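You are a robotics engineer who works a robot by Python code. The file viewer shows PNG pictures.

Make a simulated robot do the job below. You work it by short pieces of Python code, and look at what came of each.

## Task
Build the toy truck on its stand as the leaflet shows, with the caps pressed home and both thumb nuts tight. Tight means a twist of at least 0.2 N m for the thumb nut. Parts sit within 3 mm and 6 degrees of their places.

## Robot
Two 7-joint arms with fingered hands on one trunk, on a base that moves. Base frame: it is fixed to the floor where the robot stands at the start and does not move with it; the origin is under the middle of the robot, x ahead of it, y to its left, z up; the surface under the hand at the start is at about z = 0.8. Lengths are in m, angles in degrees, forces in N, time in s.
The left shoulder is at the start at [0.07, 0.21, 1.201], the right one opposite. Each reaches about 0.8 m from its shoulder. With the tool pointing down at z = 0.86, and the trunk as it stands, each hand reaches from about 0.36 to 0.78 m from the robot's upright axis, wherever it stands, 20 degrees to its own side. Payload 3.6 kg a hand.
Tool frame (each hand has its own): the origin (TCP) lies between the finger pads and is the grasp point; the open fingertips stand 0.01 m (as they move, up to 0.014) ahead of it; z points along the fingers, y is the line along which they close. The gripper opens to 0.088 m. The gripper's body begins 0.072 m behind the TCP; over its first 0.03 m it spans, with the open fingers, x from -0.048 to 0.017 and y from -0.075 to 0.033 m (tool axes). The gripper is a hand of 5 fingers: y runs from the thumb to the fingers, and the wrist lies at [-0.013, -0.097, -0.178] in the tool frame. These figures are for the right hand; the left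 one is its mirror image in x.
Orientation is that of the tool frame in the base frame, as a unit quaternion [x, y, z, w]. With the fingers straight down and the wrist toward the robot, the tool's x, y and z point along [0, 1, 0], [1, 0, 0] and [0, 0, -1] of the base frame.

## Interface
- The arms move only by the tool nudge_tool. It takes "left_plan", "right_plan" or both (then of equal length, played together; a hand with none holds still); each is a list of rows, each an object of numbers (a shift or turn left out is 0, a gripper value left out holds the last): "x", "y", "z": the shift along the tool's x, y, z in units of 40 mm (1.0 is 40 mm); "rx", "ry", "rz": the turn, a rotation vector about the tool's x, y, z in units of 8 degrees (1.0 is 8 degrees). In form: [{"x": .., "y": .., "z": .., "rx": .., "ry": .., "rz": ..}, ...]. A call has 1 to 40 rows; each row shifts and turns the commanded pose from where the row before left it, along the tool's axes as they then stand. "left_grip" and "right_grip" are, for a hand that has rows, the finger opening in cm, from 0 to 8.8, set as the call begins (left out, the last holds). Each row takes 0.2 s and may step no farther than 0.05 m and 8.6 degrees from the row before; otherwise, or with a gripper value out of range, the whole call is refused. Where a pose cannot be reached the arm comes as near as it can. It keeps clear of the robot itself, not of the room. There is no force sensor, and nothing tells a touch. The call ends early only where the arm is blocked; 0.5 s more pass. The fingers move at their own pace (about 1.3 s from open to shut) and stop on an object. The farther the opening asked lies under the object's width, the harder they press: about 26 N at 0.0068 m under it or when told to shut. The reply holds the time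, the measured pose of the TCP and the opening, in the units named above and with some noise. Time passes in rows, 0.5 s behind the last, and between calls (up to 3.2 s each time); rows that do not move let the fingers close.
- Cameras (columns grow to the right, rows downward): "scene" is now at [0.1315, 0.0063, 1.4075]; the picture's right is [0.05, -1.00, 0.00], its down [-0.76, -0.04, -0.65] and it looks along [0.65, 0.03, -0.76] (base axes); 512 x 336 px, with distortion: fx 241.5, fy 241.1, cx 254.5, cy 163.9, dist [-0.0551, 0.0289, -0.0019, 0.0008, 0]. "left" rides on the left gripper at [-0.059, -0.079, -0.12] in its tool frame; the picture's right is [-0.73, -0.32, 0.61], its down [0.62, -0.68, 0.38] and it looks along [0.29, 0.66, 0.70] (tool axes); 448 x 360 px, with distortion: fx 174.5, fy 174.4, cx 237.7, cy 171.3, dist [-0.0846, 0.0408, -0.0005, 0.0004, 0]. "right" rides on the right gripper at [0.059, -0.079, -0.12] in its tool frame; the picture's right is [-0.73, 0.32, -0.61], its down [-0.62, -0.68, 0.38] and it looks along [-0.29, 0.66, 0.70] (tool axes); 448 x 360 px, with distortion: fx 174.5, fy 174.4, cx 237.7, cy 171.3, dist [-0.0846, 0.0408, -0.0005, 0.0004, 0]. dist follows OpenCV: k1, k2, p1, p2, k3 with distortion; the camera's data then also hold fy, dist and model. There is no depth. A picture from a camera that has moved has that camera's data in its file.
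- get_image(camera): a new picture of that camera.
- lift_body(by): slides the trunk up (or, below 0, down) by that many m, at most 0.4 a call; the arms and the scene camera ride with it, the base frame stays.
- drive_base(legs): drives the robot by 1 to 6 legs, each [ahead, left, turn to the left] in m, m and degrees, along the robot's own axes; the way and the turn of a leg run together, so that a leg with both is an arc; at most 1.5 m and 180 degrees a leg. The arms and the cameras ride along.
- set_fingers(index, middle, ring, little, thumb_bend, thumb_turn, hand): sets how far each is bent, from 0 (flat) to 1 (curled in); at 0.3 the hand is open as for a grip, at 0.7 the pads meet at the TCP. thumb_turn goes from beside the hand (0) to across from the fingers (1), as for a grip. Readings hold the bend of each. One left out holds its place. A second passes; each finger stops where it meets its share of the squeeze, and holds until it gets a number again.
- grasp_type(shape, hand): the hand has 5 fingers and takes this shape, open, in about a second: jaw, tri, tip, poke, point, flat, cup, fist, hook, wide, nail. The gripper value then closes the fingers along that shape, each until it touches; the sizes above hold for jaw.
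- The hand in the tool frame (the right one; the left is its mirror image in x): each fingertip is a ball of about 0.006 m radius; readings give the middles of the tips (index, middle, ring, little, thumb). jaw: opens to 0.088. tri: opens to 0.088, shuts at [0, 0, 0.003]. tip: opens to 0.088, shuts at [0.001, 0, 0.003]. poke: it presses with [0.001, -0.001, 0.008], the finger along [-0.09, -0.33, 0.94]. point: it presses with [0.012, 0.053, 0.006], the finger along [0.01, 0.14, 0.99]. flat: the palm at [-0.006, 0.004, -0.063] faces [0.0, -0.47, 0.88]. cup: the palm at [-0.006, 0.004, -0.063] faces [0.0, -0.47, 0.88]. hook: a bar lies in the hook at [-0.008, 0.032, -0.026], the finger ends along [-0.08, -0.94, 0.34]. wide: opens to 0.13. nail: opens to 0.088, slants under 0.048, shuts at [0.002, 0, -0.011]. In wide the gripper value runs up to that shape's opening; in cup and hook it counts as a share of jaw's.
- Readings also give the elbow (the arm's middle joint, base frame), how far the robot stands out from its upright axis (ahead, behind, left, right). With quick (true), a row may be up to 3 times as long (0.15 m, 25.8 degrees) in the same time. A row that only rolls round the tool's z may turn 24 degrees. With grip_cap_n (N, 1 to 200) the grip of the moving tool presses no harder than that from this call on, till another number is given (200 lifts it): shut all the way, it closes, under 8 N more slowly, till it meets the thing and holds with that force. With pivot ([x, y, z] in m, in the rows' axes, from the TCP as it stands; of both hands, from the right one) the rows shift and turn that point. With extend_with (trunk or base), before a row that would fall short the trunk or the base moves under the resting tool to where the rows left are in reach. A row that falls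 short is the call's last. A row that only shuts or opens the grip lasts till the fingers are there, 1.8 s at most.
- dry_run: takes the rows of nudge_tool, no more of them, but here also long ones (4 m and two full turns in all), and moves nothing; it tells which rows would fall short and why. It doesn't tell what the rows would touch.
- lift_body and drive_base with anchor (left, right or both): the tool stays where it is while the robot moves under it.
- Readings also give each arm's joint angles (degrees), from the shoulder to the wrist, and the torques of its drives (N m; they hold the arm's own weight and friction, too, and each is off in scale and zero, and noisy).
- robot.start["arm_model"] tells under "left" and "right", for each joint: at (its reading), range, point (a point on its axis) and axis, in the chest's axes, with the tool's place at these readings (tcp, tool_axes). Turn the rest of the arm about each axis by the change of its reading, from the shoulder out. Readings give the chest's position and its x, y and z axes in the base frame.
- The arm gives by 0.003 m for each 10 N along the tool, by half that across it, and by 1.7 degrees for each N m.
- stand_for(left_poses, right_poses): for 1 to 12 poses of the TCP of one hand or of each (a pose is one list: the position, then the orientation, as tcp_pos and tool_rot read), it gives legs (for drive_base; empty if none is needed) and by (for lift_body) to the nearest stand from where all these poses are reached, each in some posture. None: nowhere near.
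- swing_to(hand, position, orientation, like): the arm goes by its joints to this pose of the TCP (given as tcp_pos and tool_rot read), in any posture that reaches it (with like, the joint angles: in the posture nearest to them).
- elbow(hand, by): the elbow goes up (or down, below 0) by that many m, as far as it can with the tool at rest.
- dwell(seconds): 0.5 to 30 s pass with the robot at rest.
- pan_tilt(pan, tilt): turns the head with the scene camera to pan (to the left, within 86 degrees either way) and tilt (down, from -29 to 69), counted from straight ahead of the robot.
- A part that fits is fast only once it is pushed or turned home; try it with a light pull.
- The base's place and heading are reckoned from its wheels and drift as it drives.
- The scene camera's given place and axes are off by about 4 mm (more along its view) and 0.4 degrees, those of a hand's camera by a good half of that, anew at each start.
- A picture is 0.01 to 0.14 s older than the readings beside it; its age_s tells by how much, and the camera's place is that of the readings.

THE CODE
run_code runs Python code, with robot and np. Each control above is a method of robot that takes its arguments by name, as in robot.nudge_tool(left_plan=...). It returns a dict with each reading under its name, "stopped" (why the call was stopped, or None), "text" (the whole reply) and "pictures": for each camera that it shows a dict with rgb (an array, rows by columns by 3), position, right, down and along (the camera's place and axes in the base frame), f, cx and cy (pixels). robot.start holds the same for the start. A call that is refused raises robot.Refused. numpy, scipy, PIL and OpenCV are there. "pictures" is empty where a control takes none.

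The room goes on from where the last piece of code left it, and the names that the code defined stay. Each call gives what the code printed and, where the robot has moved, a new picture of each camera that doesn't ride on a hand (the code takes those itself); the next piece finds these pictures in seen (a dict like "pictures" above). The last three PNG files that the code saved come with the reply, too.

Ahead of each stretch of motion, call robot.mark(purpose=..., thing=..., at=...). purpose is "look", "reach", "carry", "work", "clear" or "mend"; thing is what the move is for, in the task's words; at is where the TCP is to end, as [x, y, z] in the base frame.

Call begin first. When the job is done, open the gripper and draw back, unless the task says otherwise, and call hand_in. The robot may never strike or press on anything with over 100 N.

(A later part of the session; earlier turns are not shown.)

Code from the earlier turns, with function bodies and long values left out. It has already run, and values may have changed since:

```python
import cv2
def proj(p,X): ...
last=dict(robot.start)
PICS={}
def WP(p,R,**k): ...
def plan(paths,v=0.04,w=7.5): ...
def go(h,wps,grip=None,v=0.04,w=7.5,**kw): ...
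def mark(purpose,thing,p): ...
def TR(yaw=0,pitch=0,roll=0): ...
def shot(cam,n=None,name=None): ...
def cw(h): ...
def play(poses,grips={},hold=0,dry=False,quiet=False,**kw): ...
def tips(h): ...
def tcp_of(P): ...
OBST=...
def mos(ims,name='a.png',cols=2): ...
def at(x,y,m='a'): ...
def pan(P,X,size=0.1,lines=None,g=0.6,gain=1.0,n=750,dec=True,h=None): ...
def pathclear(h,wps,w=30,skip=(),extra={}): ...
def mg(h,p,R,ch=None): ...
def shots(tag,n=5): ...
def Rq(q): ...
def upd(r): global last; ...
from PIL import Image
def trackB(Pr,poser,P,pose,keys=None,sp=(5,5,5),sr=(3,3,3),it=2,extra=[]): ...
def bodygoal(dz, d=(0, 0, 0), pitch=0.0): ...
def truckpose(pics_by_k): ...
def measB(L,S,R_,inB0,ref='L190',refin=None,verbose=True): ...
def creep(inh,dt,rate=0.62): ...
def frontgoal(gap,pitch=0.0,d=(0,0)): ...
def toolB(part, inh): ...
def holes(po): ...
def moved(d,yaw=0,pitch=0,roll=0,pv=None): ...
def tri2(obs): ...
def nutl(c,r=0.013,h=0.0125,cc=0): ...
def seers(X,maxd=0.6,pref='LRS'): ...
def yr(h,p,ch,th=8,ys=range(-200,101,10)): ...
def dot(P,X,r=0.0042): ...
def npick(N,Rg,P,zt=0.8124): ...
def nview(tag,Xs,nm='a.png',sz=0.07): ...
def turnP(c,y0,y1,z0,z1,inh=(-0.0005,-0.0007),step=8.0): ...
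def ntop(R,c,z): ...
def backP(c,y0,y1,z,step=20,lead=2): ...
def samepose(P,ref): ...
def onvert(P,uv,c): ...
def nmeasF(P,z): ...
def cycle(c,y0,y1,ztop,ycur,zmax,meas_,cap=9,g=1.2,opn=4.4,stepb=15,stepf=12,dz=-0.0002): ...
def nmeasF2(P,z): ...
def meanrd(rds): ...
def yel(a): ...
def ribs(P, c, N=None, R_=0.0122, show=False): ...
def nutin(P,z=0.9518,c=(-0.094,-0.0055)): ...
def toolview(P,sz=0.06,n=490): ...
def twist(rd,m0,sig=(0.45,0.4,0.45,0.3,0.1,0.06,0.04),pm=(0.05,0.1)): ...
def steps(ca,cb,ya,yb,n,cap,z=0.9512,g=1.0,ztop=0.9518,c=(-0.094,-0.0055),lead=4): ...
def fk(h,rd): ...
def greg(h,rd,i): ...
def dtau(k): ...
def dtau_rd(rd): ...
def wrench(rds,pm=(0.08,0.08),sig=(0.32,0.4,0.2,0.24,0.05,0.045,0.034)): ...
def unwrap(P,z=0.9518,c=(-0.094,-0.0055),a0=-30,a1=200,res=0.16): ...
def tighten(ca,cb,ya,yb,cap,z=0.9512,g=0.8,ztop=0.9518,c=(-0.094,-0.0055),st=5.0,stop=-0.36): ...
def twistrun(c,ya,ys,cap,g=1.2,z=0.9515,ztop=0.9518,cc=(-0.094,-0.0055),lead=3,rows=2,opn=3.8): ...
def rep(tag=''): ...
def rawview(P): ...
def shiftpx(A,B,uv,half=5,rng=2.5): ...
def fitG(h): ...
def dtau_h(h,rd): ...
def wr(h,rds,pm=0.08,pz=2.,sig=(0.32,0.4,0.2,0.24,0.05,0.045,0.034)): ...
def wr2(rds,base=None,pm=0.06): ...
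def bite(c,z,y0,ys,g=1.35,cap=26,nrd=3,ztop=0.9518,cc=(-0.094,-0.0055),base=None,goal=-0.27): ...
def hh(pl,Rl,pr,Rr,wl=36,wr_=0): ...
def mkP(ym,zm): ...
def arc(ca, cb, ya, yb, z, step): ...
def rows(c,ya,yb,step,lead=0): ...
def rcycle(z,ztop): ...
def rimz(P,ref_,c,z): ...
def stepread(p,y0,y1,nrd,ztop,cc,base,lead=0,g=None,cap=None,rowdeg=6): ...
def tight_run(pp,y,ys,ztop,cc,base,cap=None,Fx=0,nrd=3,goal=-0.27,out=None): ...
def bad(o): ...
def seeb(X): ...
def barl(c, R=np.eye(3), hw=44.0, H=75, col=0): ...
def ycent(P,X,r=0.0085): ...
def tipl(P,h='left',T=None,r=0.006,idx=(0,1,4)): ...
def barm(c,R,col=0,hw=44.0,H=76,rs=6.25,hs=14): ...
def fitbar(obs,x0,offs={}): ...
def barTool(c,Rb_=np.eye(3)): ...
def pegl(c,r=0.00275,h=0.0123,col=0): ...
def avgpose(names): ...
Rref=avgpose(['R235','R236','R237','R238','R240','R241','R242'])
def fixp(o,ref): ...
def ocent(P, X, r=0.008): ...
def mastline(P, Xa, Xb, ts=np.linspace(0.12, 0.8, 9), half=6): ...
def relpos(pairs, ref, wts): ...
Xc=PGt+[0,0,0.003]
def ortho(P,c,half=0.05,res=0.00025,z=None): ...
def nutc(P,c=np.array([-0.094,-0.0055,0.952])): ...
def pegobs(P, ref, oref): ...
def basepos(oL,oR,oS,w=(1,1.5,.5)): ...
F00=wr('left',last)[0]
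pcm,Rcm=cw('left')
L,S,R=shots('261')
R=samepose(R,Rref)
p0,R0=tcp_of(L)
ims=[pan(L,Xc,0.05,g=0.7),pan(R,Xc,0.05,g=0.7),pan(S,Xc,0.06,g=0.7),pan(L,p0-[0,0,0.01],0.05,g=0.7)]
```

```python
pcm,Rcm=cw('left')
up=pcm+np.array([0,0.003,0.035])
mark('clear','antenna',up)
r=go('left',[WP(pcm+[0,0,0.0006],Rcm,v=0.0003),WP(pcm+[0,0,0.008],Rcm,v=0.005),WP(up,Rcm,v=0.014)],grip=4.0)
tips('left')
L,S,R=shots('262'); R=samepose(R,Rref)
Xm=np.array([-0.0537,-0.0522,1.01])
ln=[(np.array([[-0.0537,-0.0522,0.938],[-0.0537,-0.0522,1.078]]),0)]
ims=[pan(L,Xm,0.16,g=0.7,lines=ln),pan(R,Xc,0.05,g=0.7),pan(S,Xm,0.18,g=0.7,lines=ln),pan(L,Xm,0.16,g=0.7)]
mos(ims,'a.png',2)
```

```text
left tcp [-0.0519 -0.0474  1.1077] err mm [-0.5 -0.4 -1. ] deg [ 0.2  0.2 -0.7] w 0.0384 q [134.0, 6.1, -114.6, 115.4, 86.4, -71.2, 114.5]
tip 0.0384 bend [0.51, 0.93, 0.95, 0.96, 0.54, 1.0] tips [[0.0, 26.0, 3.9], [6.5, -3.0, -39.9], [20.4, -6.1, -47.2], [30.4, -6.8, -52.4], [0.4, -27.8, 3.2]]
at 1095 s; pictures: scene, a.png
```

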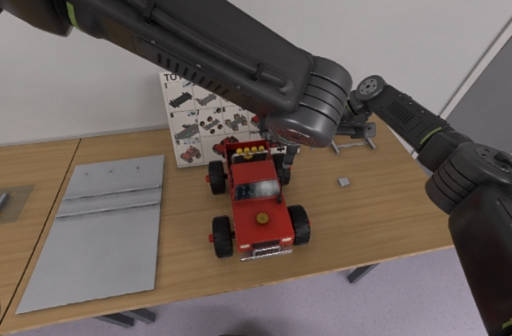

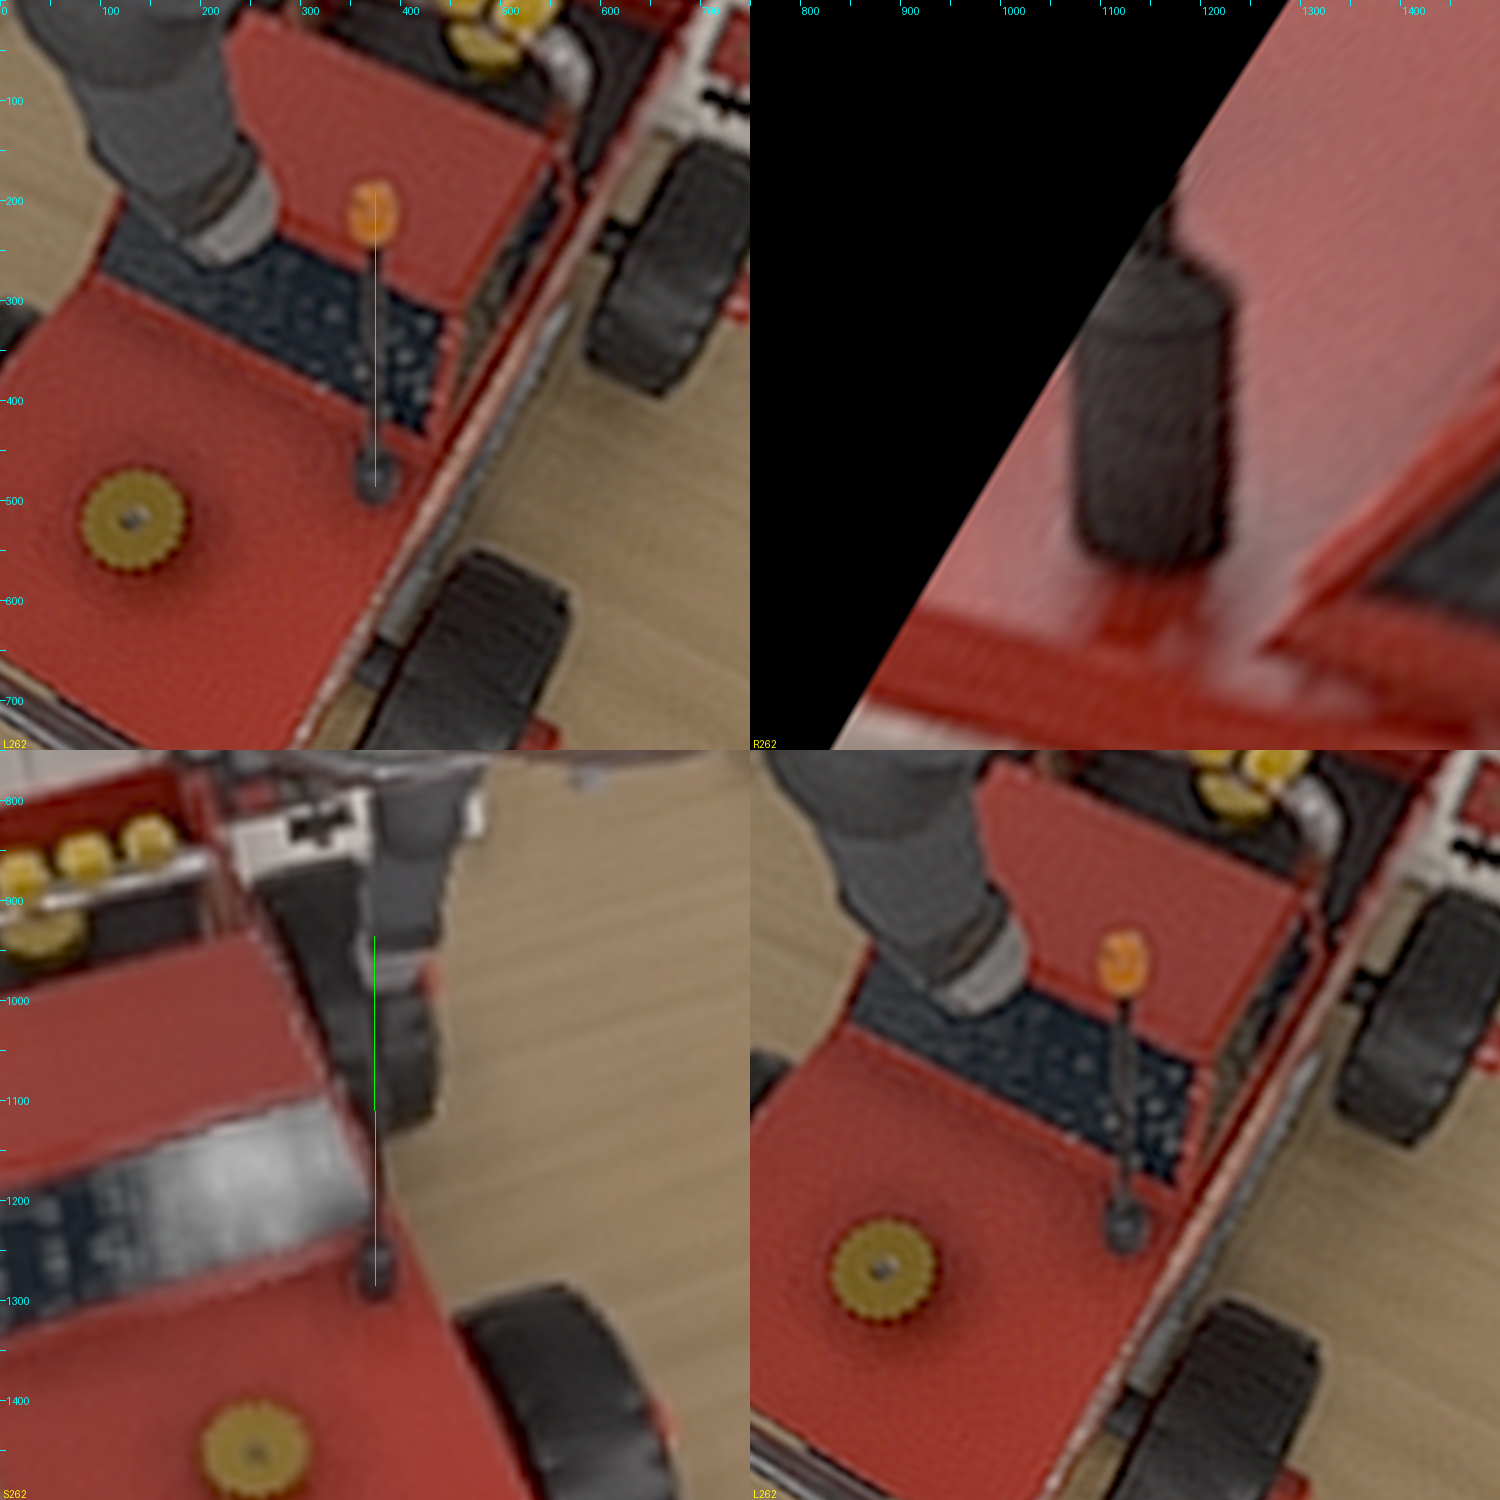

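```python
OBST['antenna']=(-60,-47,-58,-46,937,1079)
pl,Rl=cw('left'); pr,Rr=cw('right')
pLe=np.array([-0.07,0.27,1.06]); RLe=TR(-70)
pRe=np.array([-0.05,-0.31,1.03]); RRe=TR(68,0,5)
wl=[WP(pl+[-0.002,0.05,0.008],Rl,v=0.03),WP(np.array([-0.062,0.14,1.11]),TR(-32)),WP(pLe,RLe)]
wr_=[WP(pr+[-0.02,-0.04,0.025],Rr,v=0.03),WP(pRe,RRe)]
PL=plan({'left':wl,'right':wr_},0.04,7.5)
print(type(PL),[len(v) for v in PL.values()])
play(PL,dry=True)
print(pathclear('left',wl,60)); print(pathclear('right',wr_,60))
print(mg('left',pLe,RLe),mg('right',pRe,RRe))
```

```text
<class 'dict'> [12, 12]
12 rows: left hand would fall short: row 7, 8, 9, 10, 11, 12 (row 7: joint 4 at its end (1 is at the shoulder); short by 0.03 m and 7.0 degrees; another posture of the arm reaches the last pose; with extend_with the robot looks for a place from which the rows are in reach)
left fingertips at the last pose, as now bent (base frame): [[0.581, 0.393, 1.055], [0.587, 0.422, 1.099], [0.601, 0.425, 1.106], [0.61, 0.427, 1.111], [0.58, 0.446, 1.056]]
right fingertips at the last pose, as now bent (base frame): [[0.425, -0.137, 1.027], [0.433, -0.147, 1.069], [0.443, -0.158, 1.074], [0.45, -0.166, 1.079], [0.424, -0.139, 1.066]]
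[(35, 'antenna', 9), (46, 'antenna', 0), (65, 'antenna', 0), (92, 'antenna', 0), (121, 'antenna', 0), (136, 'cab', 0), (143, 'cab', 0), (150, 'cab', 0), (161, 'cab', 0), (175, 'cab', 0), (185, 'wFL', 0), (188, 'wFL', 0)]
[(55, 'wRR', 0), (77, 'wRR', 0), (100, 'wRR', 0), (123, 'wRR', 0), (149, 'wRR', 0), (169, 'wFR', 0), (182, 'wFR', 0), (190, 'wFR', 0)]
5 15
at 1095 s; pictures: scene
```

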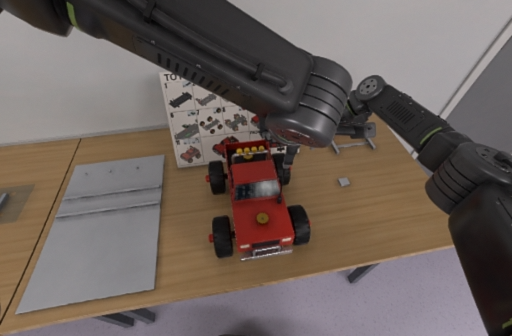

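```python
for p,Rr_ in [((0.03,0.27,1.02),TR(-75)),((0.03,0.27,1.04),TR(-65)),((0.0,0.27,1.0),TR(-70)),((0.05,0.28,1.02),TR(-85)),((0.03,0.26,1.02),TR(-75,20)),((0.0,0.26,1.03),TR(-70,25))]:
    print(p,mg('left',np.array(p),Rr_))
pLe=np.array([0.03,0.27,1.02]); RLe=TR(-75)
wl=[WP(pl+[0.004,0.05,0.005],Rl,v=0.03),WP(np.array([-0.01,0.14,1.095]),TR(-32)),WP(pLe,RLe)]
PL=plan({'left':wl,'right':wr_},0.04,7.5)
play(PL,dry=True)
print(pathclear('left',wl,60))
```

```text
(0.03, 0.27, 1.02) 26
(0.03, 0.27, 1.04) 24
(0.0, 0.27, 1.0) 20
(0.05, 0.28, 1.02) 23
(0.03, 0.26, 1.02) 29
(0.0, 0.26, 1.03) 20
13 rows: every row is in reach
[(33, 'antenna', 9), (47, 'antenna', 0), (67, 'antenna', 0), (95, 'antenna', 0), (106, 'rbT', 0), (111, 'rbT', 0), (117, 'rbT', 0), (123, 'rbT', 0), (132, 'rbT', 2), (144, 'rbT', 2), (154, 'wRL', 0), (157, 'wRL', 0), (160, 'wRL', 0)]
at 1095 s; pictures: scene
```

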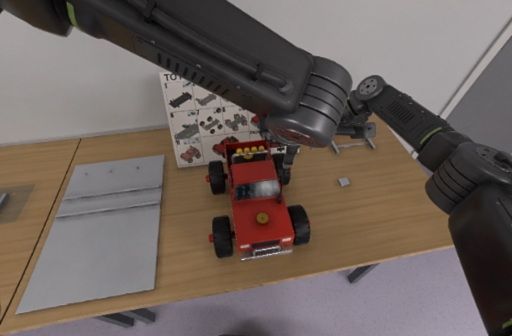

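```python
mark('clear','toy truck',pLe)
r=play(PL,{'left':8.0,'right':8.0})
tips('left'); tips('right')
L,S,R=shots('263',n=12)
Xt=np.array([0.01,-0.005,0.92])
ims=[pan(L,Xt,0.44,g=0.65),pan(R,Xt,0.44,g=0.65),pan(S,Xt,0.44,g=0.7),pan(S,np.array([0.05,0.1,0.82]),1.1,g=0.7)]
mos(ims,'a.png',2)
```

```text
left tcp [0.0337 0.2693 1.0198] err mm [ 3.7 -0.7 -0.2] deg [-0.   0.1 -0.4] w 0.077 q [117.1, 80.1, -122.5, 113.6, 114.2, -51.8, -38.6]
right tcp [-0.0507 -0.3071  1.0309] err mm [-0.7  2.9  0.9] deg [-0.3 -0.1 -0. ] w 0.0 q [83.2, 64.3, -81.5, 86.8, 121.1, -77.4, -61.0]
tip 0.077 bend [0.34, 0.93, 0.95, 0.96, 0.34, 0.98] tips [[-1.2, 46.0, 2.6], [6.5, -3.0, -39.9], [20.4, -6.1, -47.2], [30.4, -6.8, -52.4], [0.2, -47.6, 2.8]]
poke 0.0 bend [0.71, 0.93, 0.95, 0.96, 1.0, 1.0] tips [[2.6, 0.3, 3.7], [-7.5, -3.4, -39.9], [-20.4, -6.4, -46.0], [-30.8, -7.6, -51.8], [4.8, -3.0, -35.6]]
at 1099 s; pictures: scene, a.png
```

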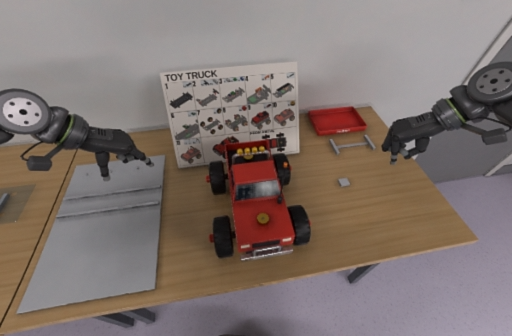

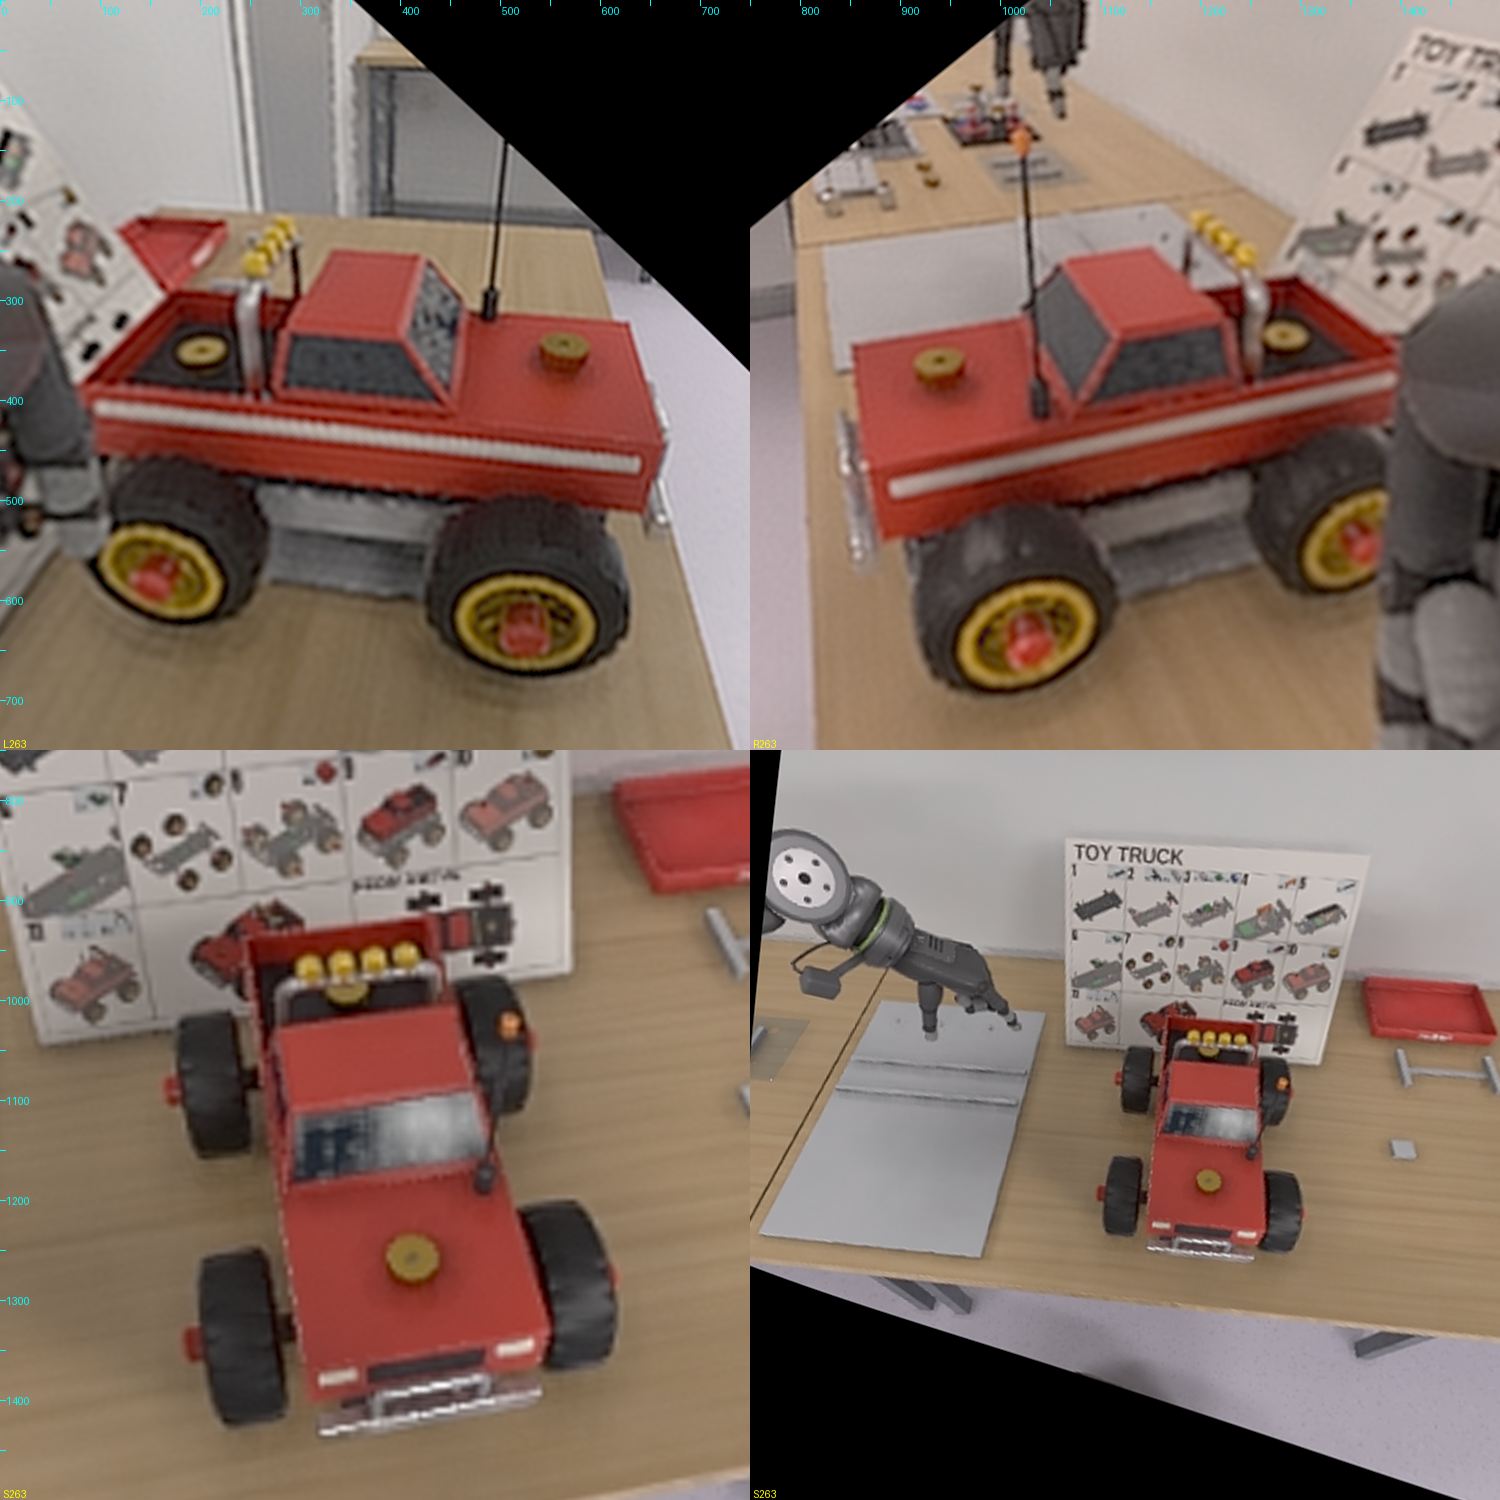

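```python
print({k:OBST[k] for k in ('capRL','capFL','wFL','wFR','wRL','wRR','axF','axR')})
def mid(k): b=OBST[k]; return np.array([(b[0]+b[1])/2,(b[2]+b[3])/2,(b[4]+b[5])/2])/1e3
cFL=mid('capFL'); cRL=mid('capRL'); v0=-0.0058
cFL[1]=OBST['capFL'][3]/1e3; cRL[1]=OBST['capRL'][3]/1e3
cFR=cFL.copy(); cFR[1]=2*v0-cFL[1]; cRR=cRL.copy(); cRR[1]=2*v0-cRL[1]
print(cFL,cRL,cFR,cRR)
def capl(c,r=0.008):
    a=np.linspace(0,2*np.pi,30); return [(c+np.c_[r*np.cos(a),0*a,r*np.sin(a)],0)]
ims=[pan(L,cFL,0.07,n=375,lines=capl(cFL)),pan(L,cRL,0.07,n=375,lines=capl(cRL)),pan(R,cFR,0.07,n=375,lines=capl(cFR)),pan(R,cRR,0.07,n=375,lines=capl(cRR))]
ims+=[pan(S,c,0.07,n=375,lines=capl(c)) for c in (cFL,cRL)]+[pan(PICS['L262'],c,0.07,n=375,lines=capl(c)) for c in (cFR,cRR)]
ims+=[pan(L,cFL,0.07,n=375),pan(L,cRL,0.07,n=375),pan(R,cFR,0.07,n=375),pan(R,cRR,0.07,n=375)]
ims+=[pan(S,c,0.07,n=375) for c in (cFL,cRL)]+[pan(PICS['L262'],c,0.07,n=375) for c in (cFR,cRR)]
mos(ims,'a.png',4)
```

```text
{'capRL': (92, 112, 110, 123, 852, 872), 'capFL': (-92, -72, 110, 123, 852, 872), 'wFL': [-128, -36, 66, 111, 815, 907], 'wFR': [-128, -36, -120, -77, 815, 907], 'wRL': [57, 149, 66, 111, 815, 907], 'wRR': [57, 149, -120, -77, 815, 907], 'axF': (-91, -75, -126, 116, 856, 872), 'axR': (93, 109, -126, 116, 856, 872)}
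[-0.082  0.123  0.862] [0.102 0.123 0.862] [-0.082  -0.1346  0.862 ] [ 0.102  -0.1346  0.862 ]
at 1099 s; pictures: a.png
```

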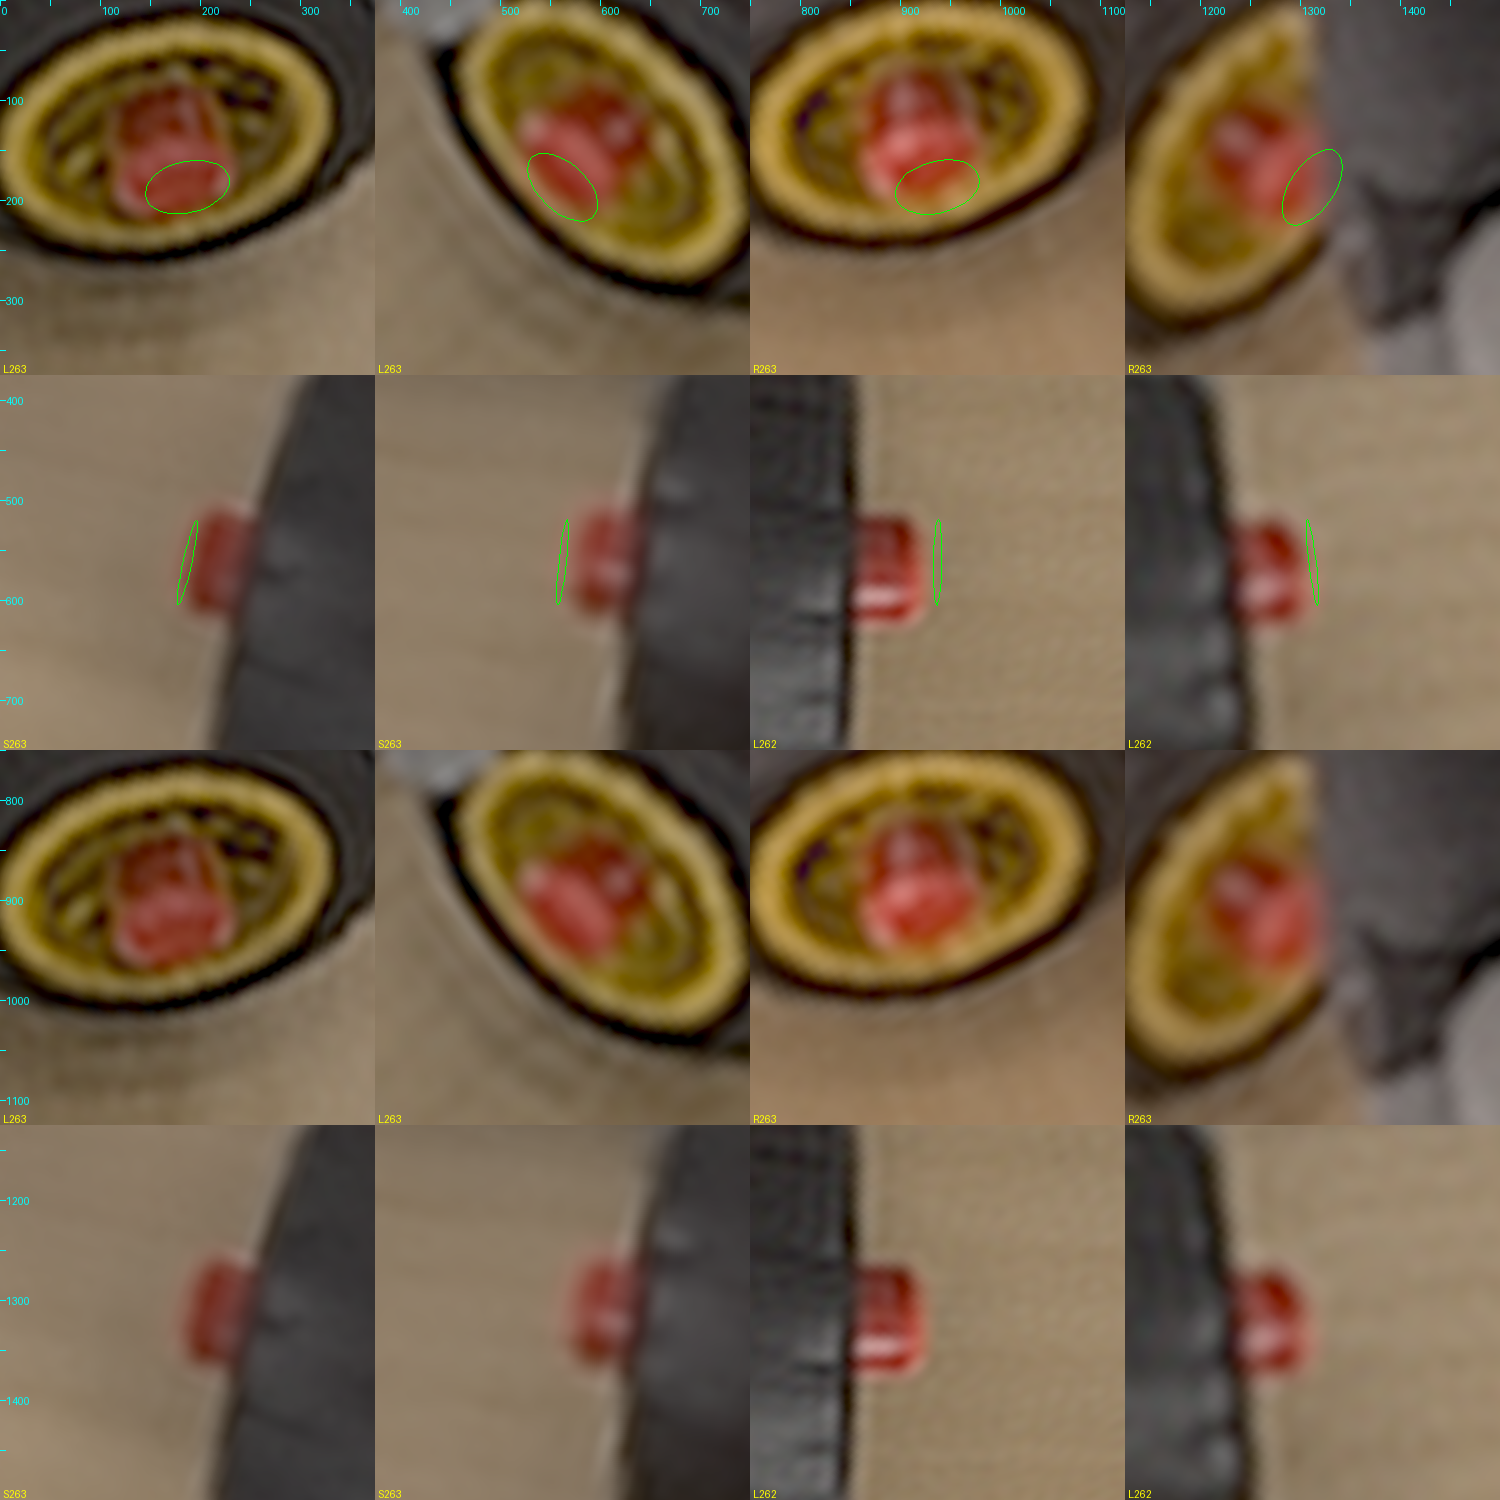

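```python
mark('clear','toy truck',pRe)
upd(robot.grasp_type(shape='jaw',hand='right')); tips('right')
S=shot('scene',8,'S264')
names=[n for n in PICS if n.startswith('S')][:6]; print(names)
def topv(P,u0=-0.2,u1=0.42,v0=-0.5,v1=0.7,res=0.00085,z=0.803):
    U,V=np.meshgrid(np.arange(u1,u0,-res),np.arange(v1,v0,-res),indexing='ij')
    uv=proj(P,np.c_[U.ravel(),V.ravel(),np.full(U.size,z)]).reshape(U.shape+(2,)).astype(np.float32)
    return cv2.remap(np.clip(np.asarray(P['rgb'],np.float32),0,255),uv[...,0],uv[...,1],cv2.INTER_CUBIC).clip(0,255).astype(np.uint8)
Image.fromarray(np.vstack([topv(PICS['S1']),topv(S)])).save('b.png')
```

```text
jaw 0.0809 bend [0.32, 0.33, 0.36, 0.42, 0.33, 0.97] tips [[4.9, 48.0, 2.5], [-10.0, 45.8, 4.9], [-23.9, 43.6, 0.6], [-37.0, 39.2, -13.1], [0.1, -46.3, 2.6]]
['S0', 'S1', 'S2', 'S3', 'S4', 'S5']
at 1101 s; pictures: scene, b.png
```

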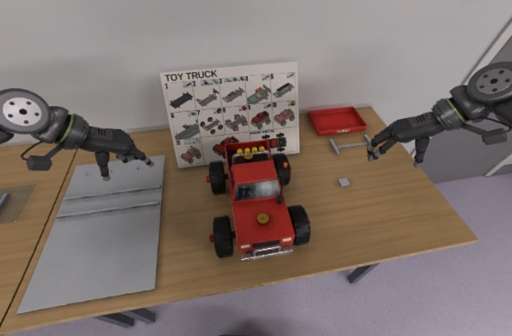

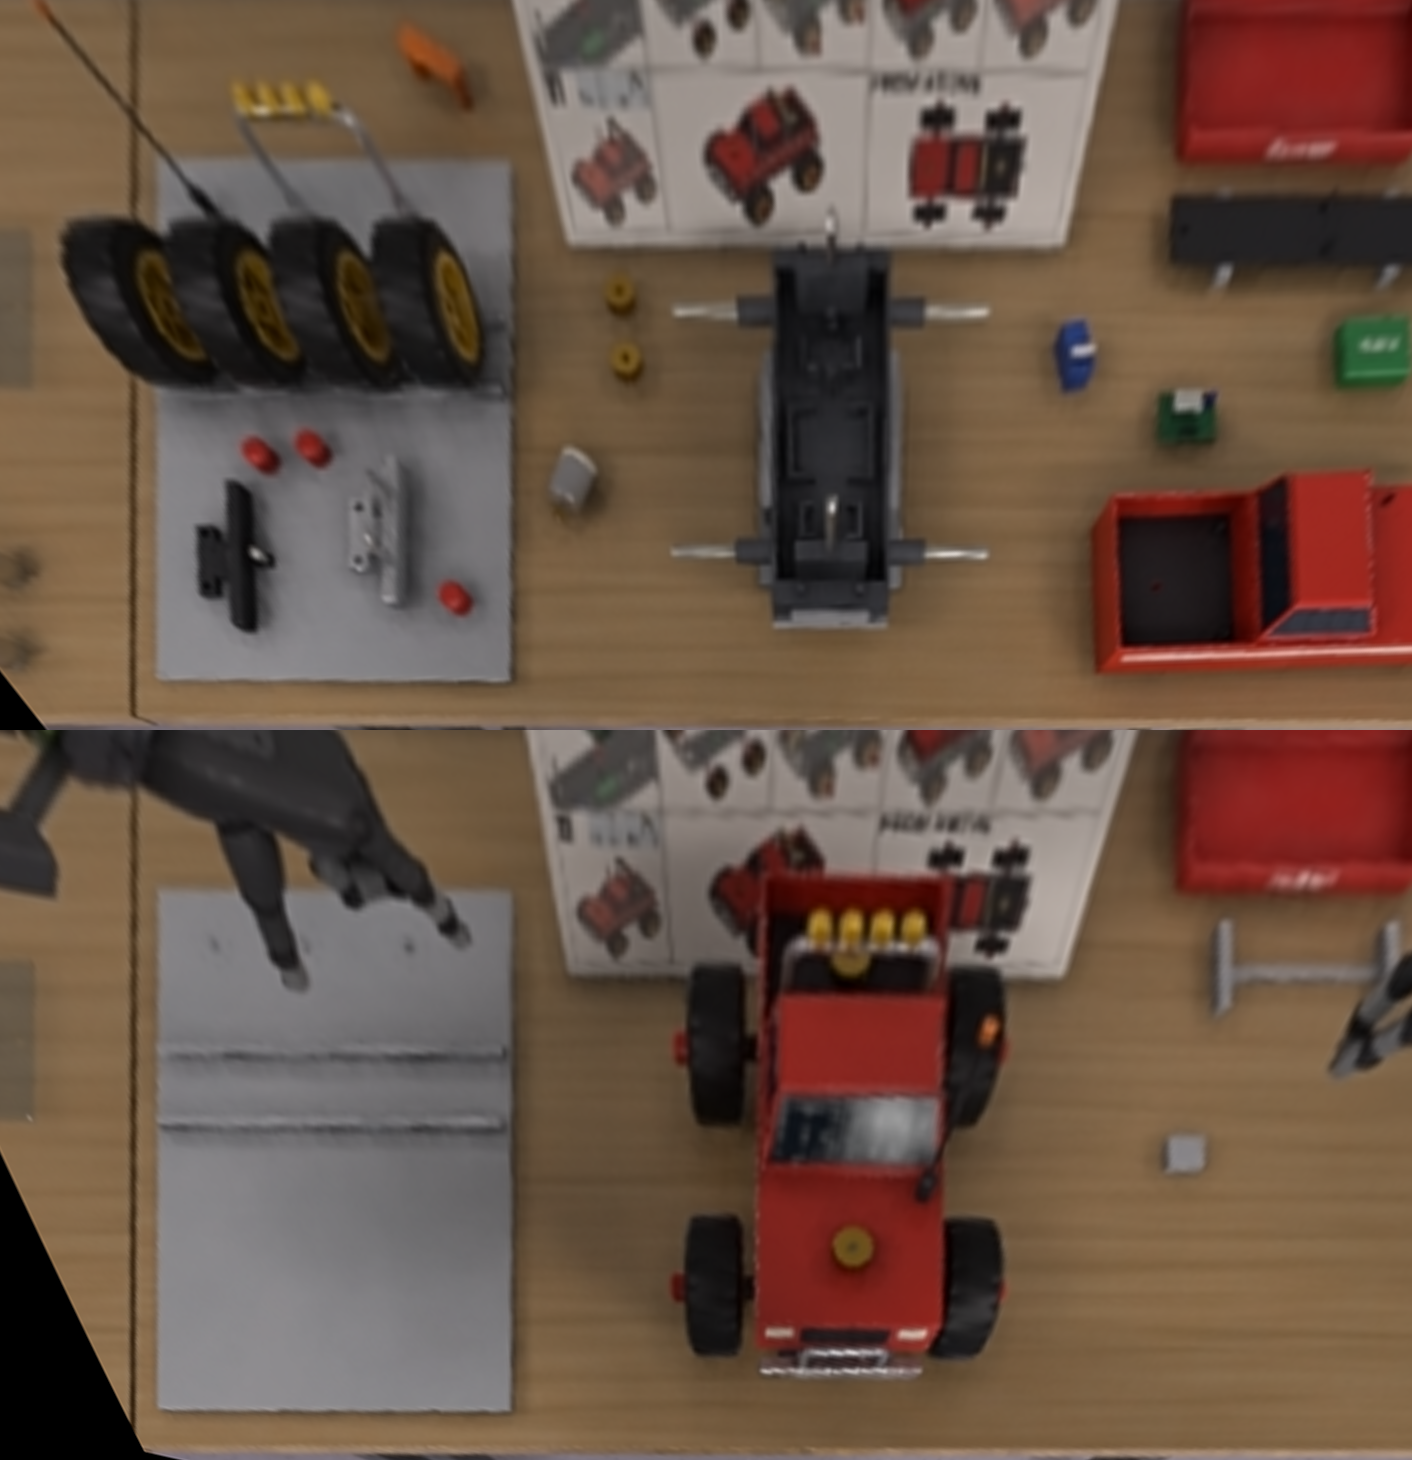

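Request:
hand_in()

```text
Handed in.
```

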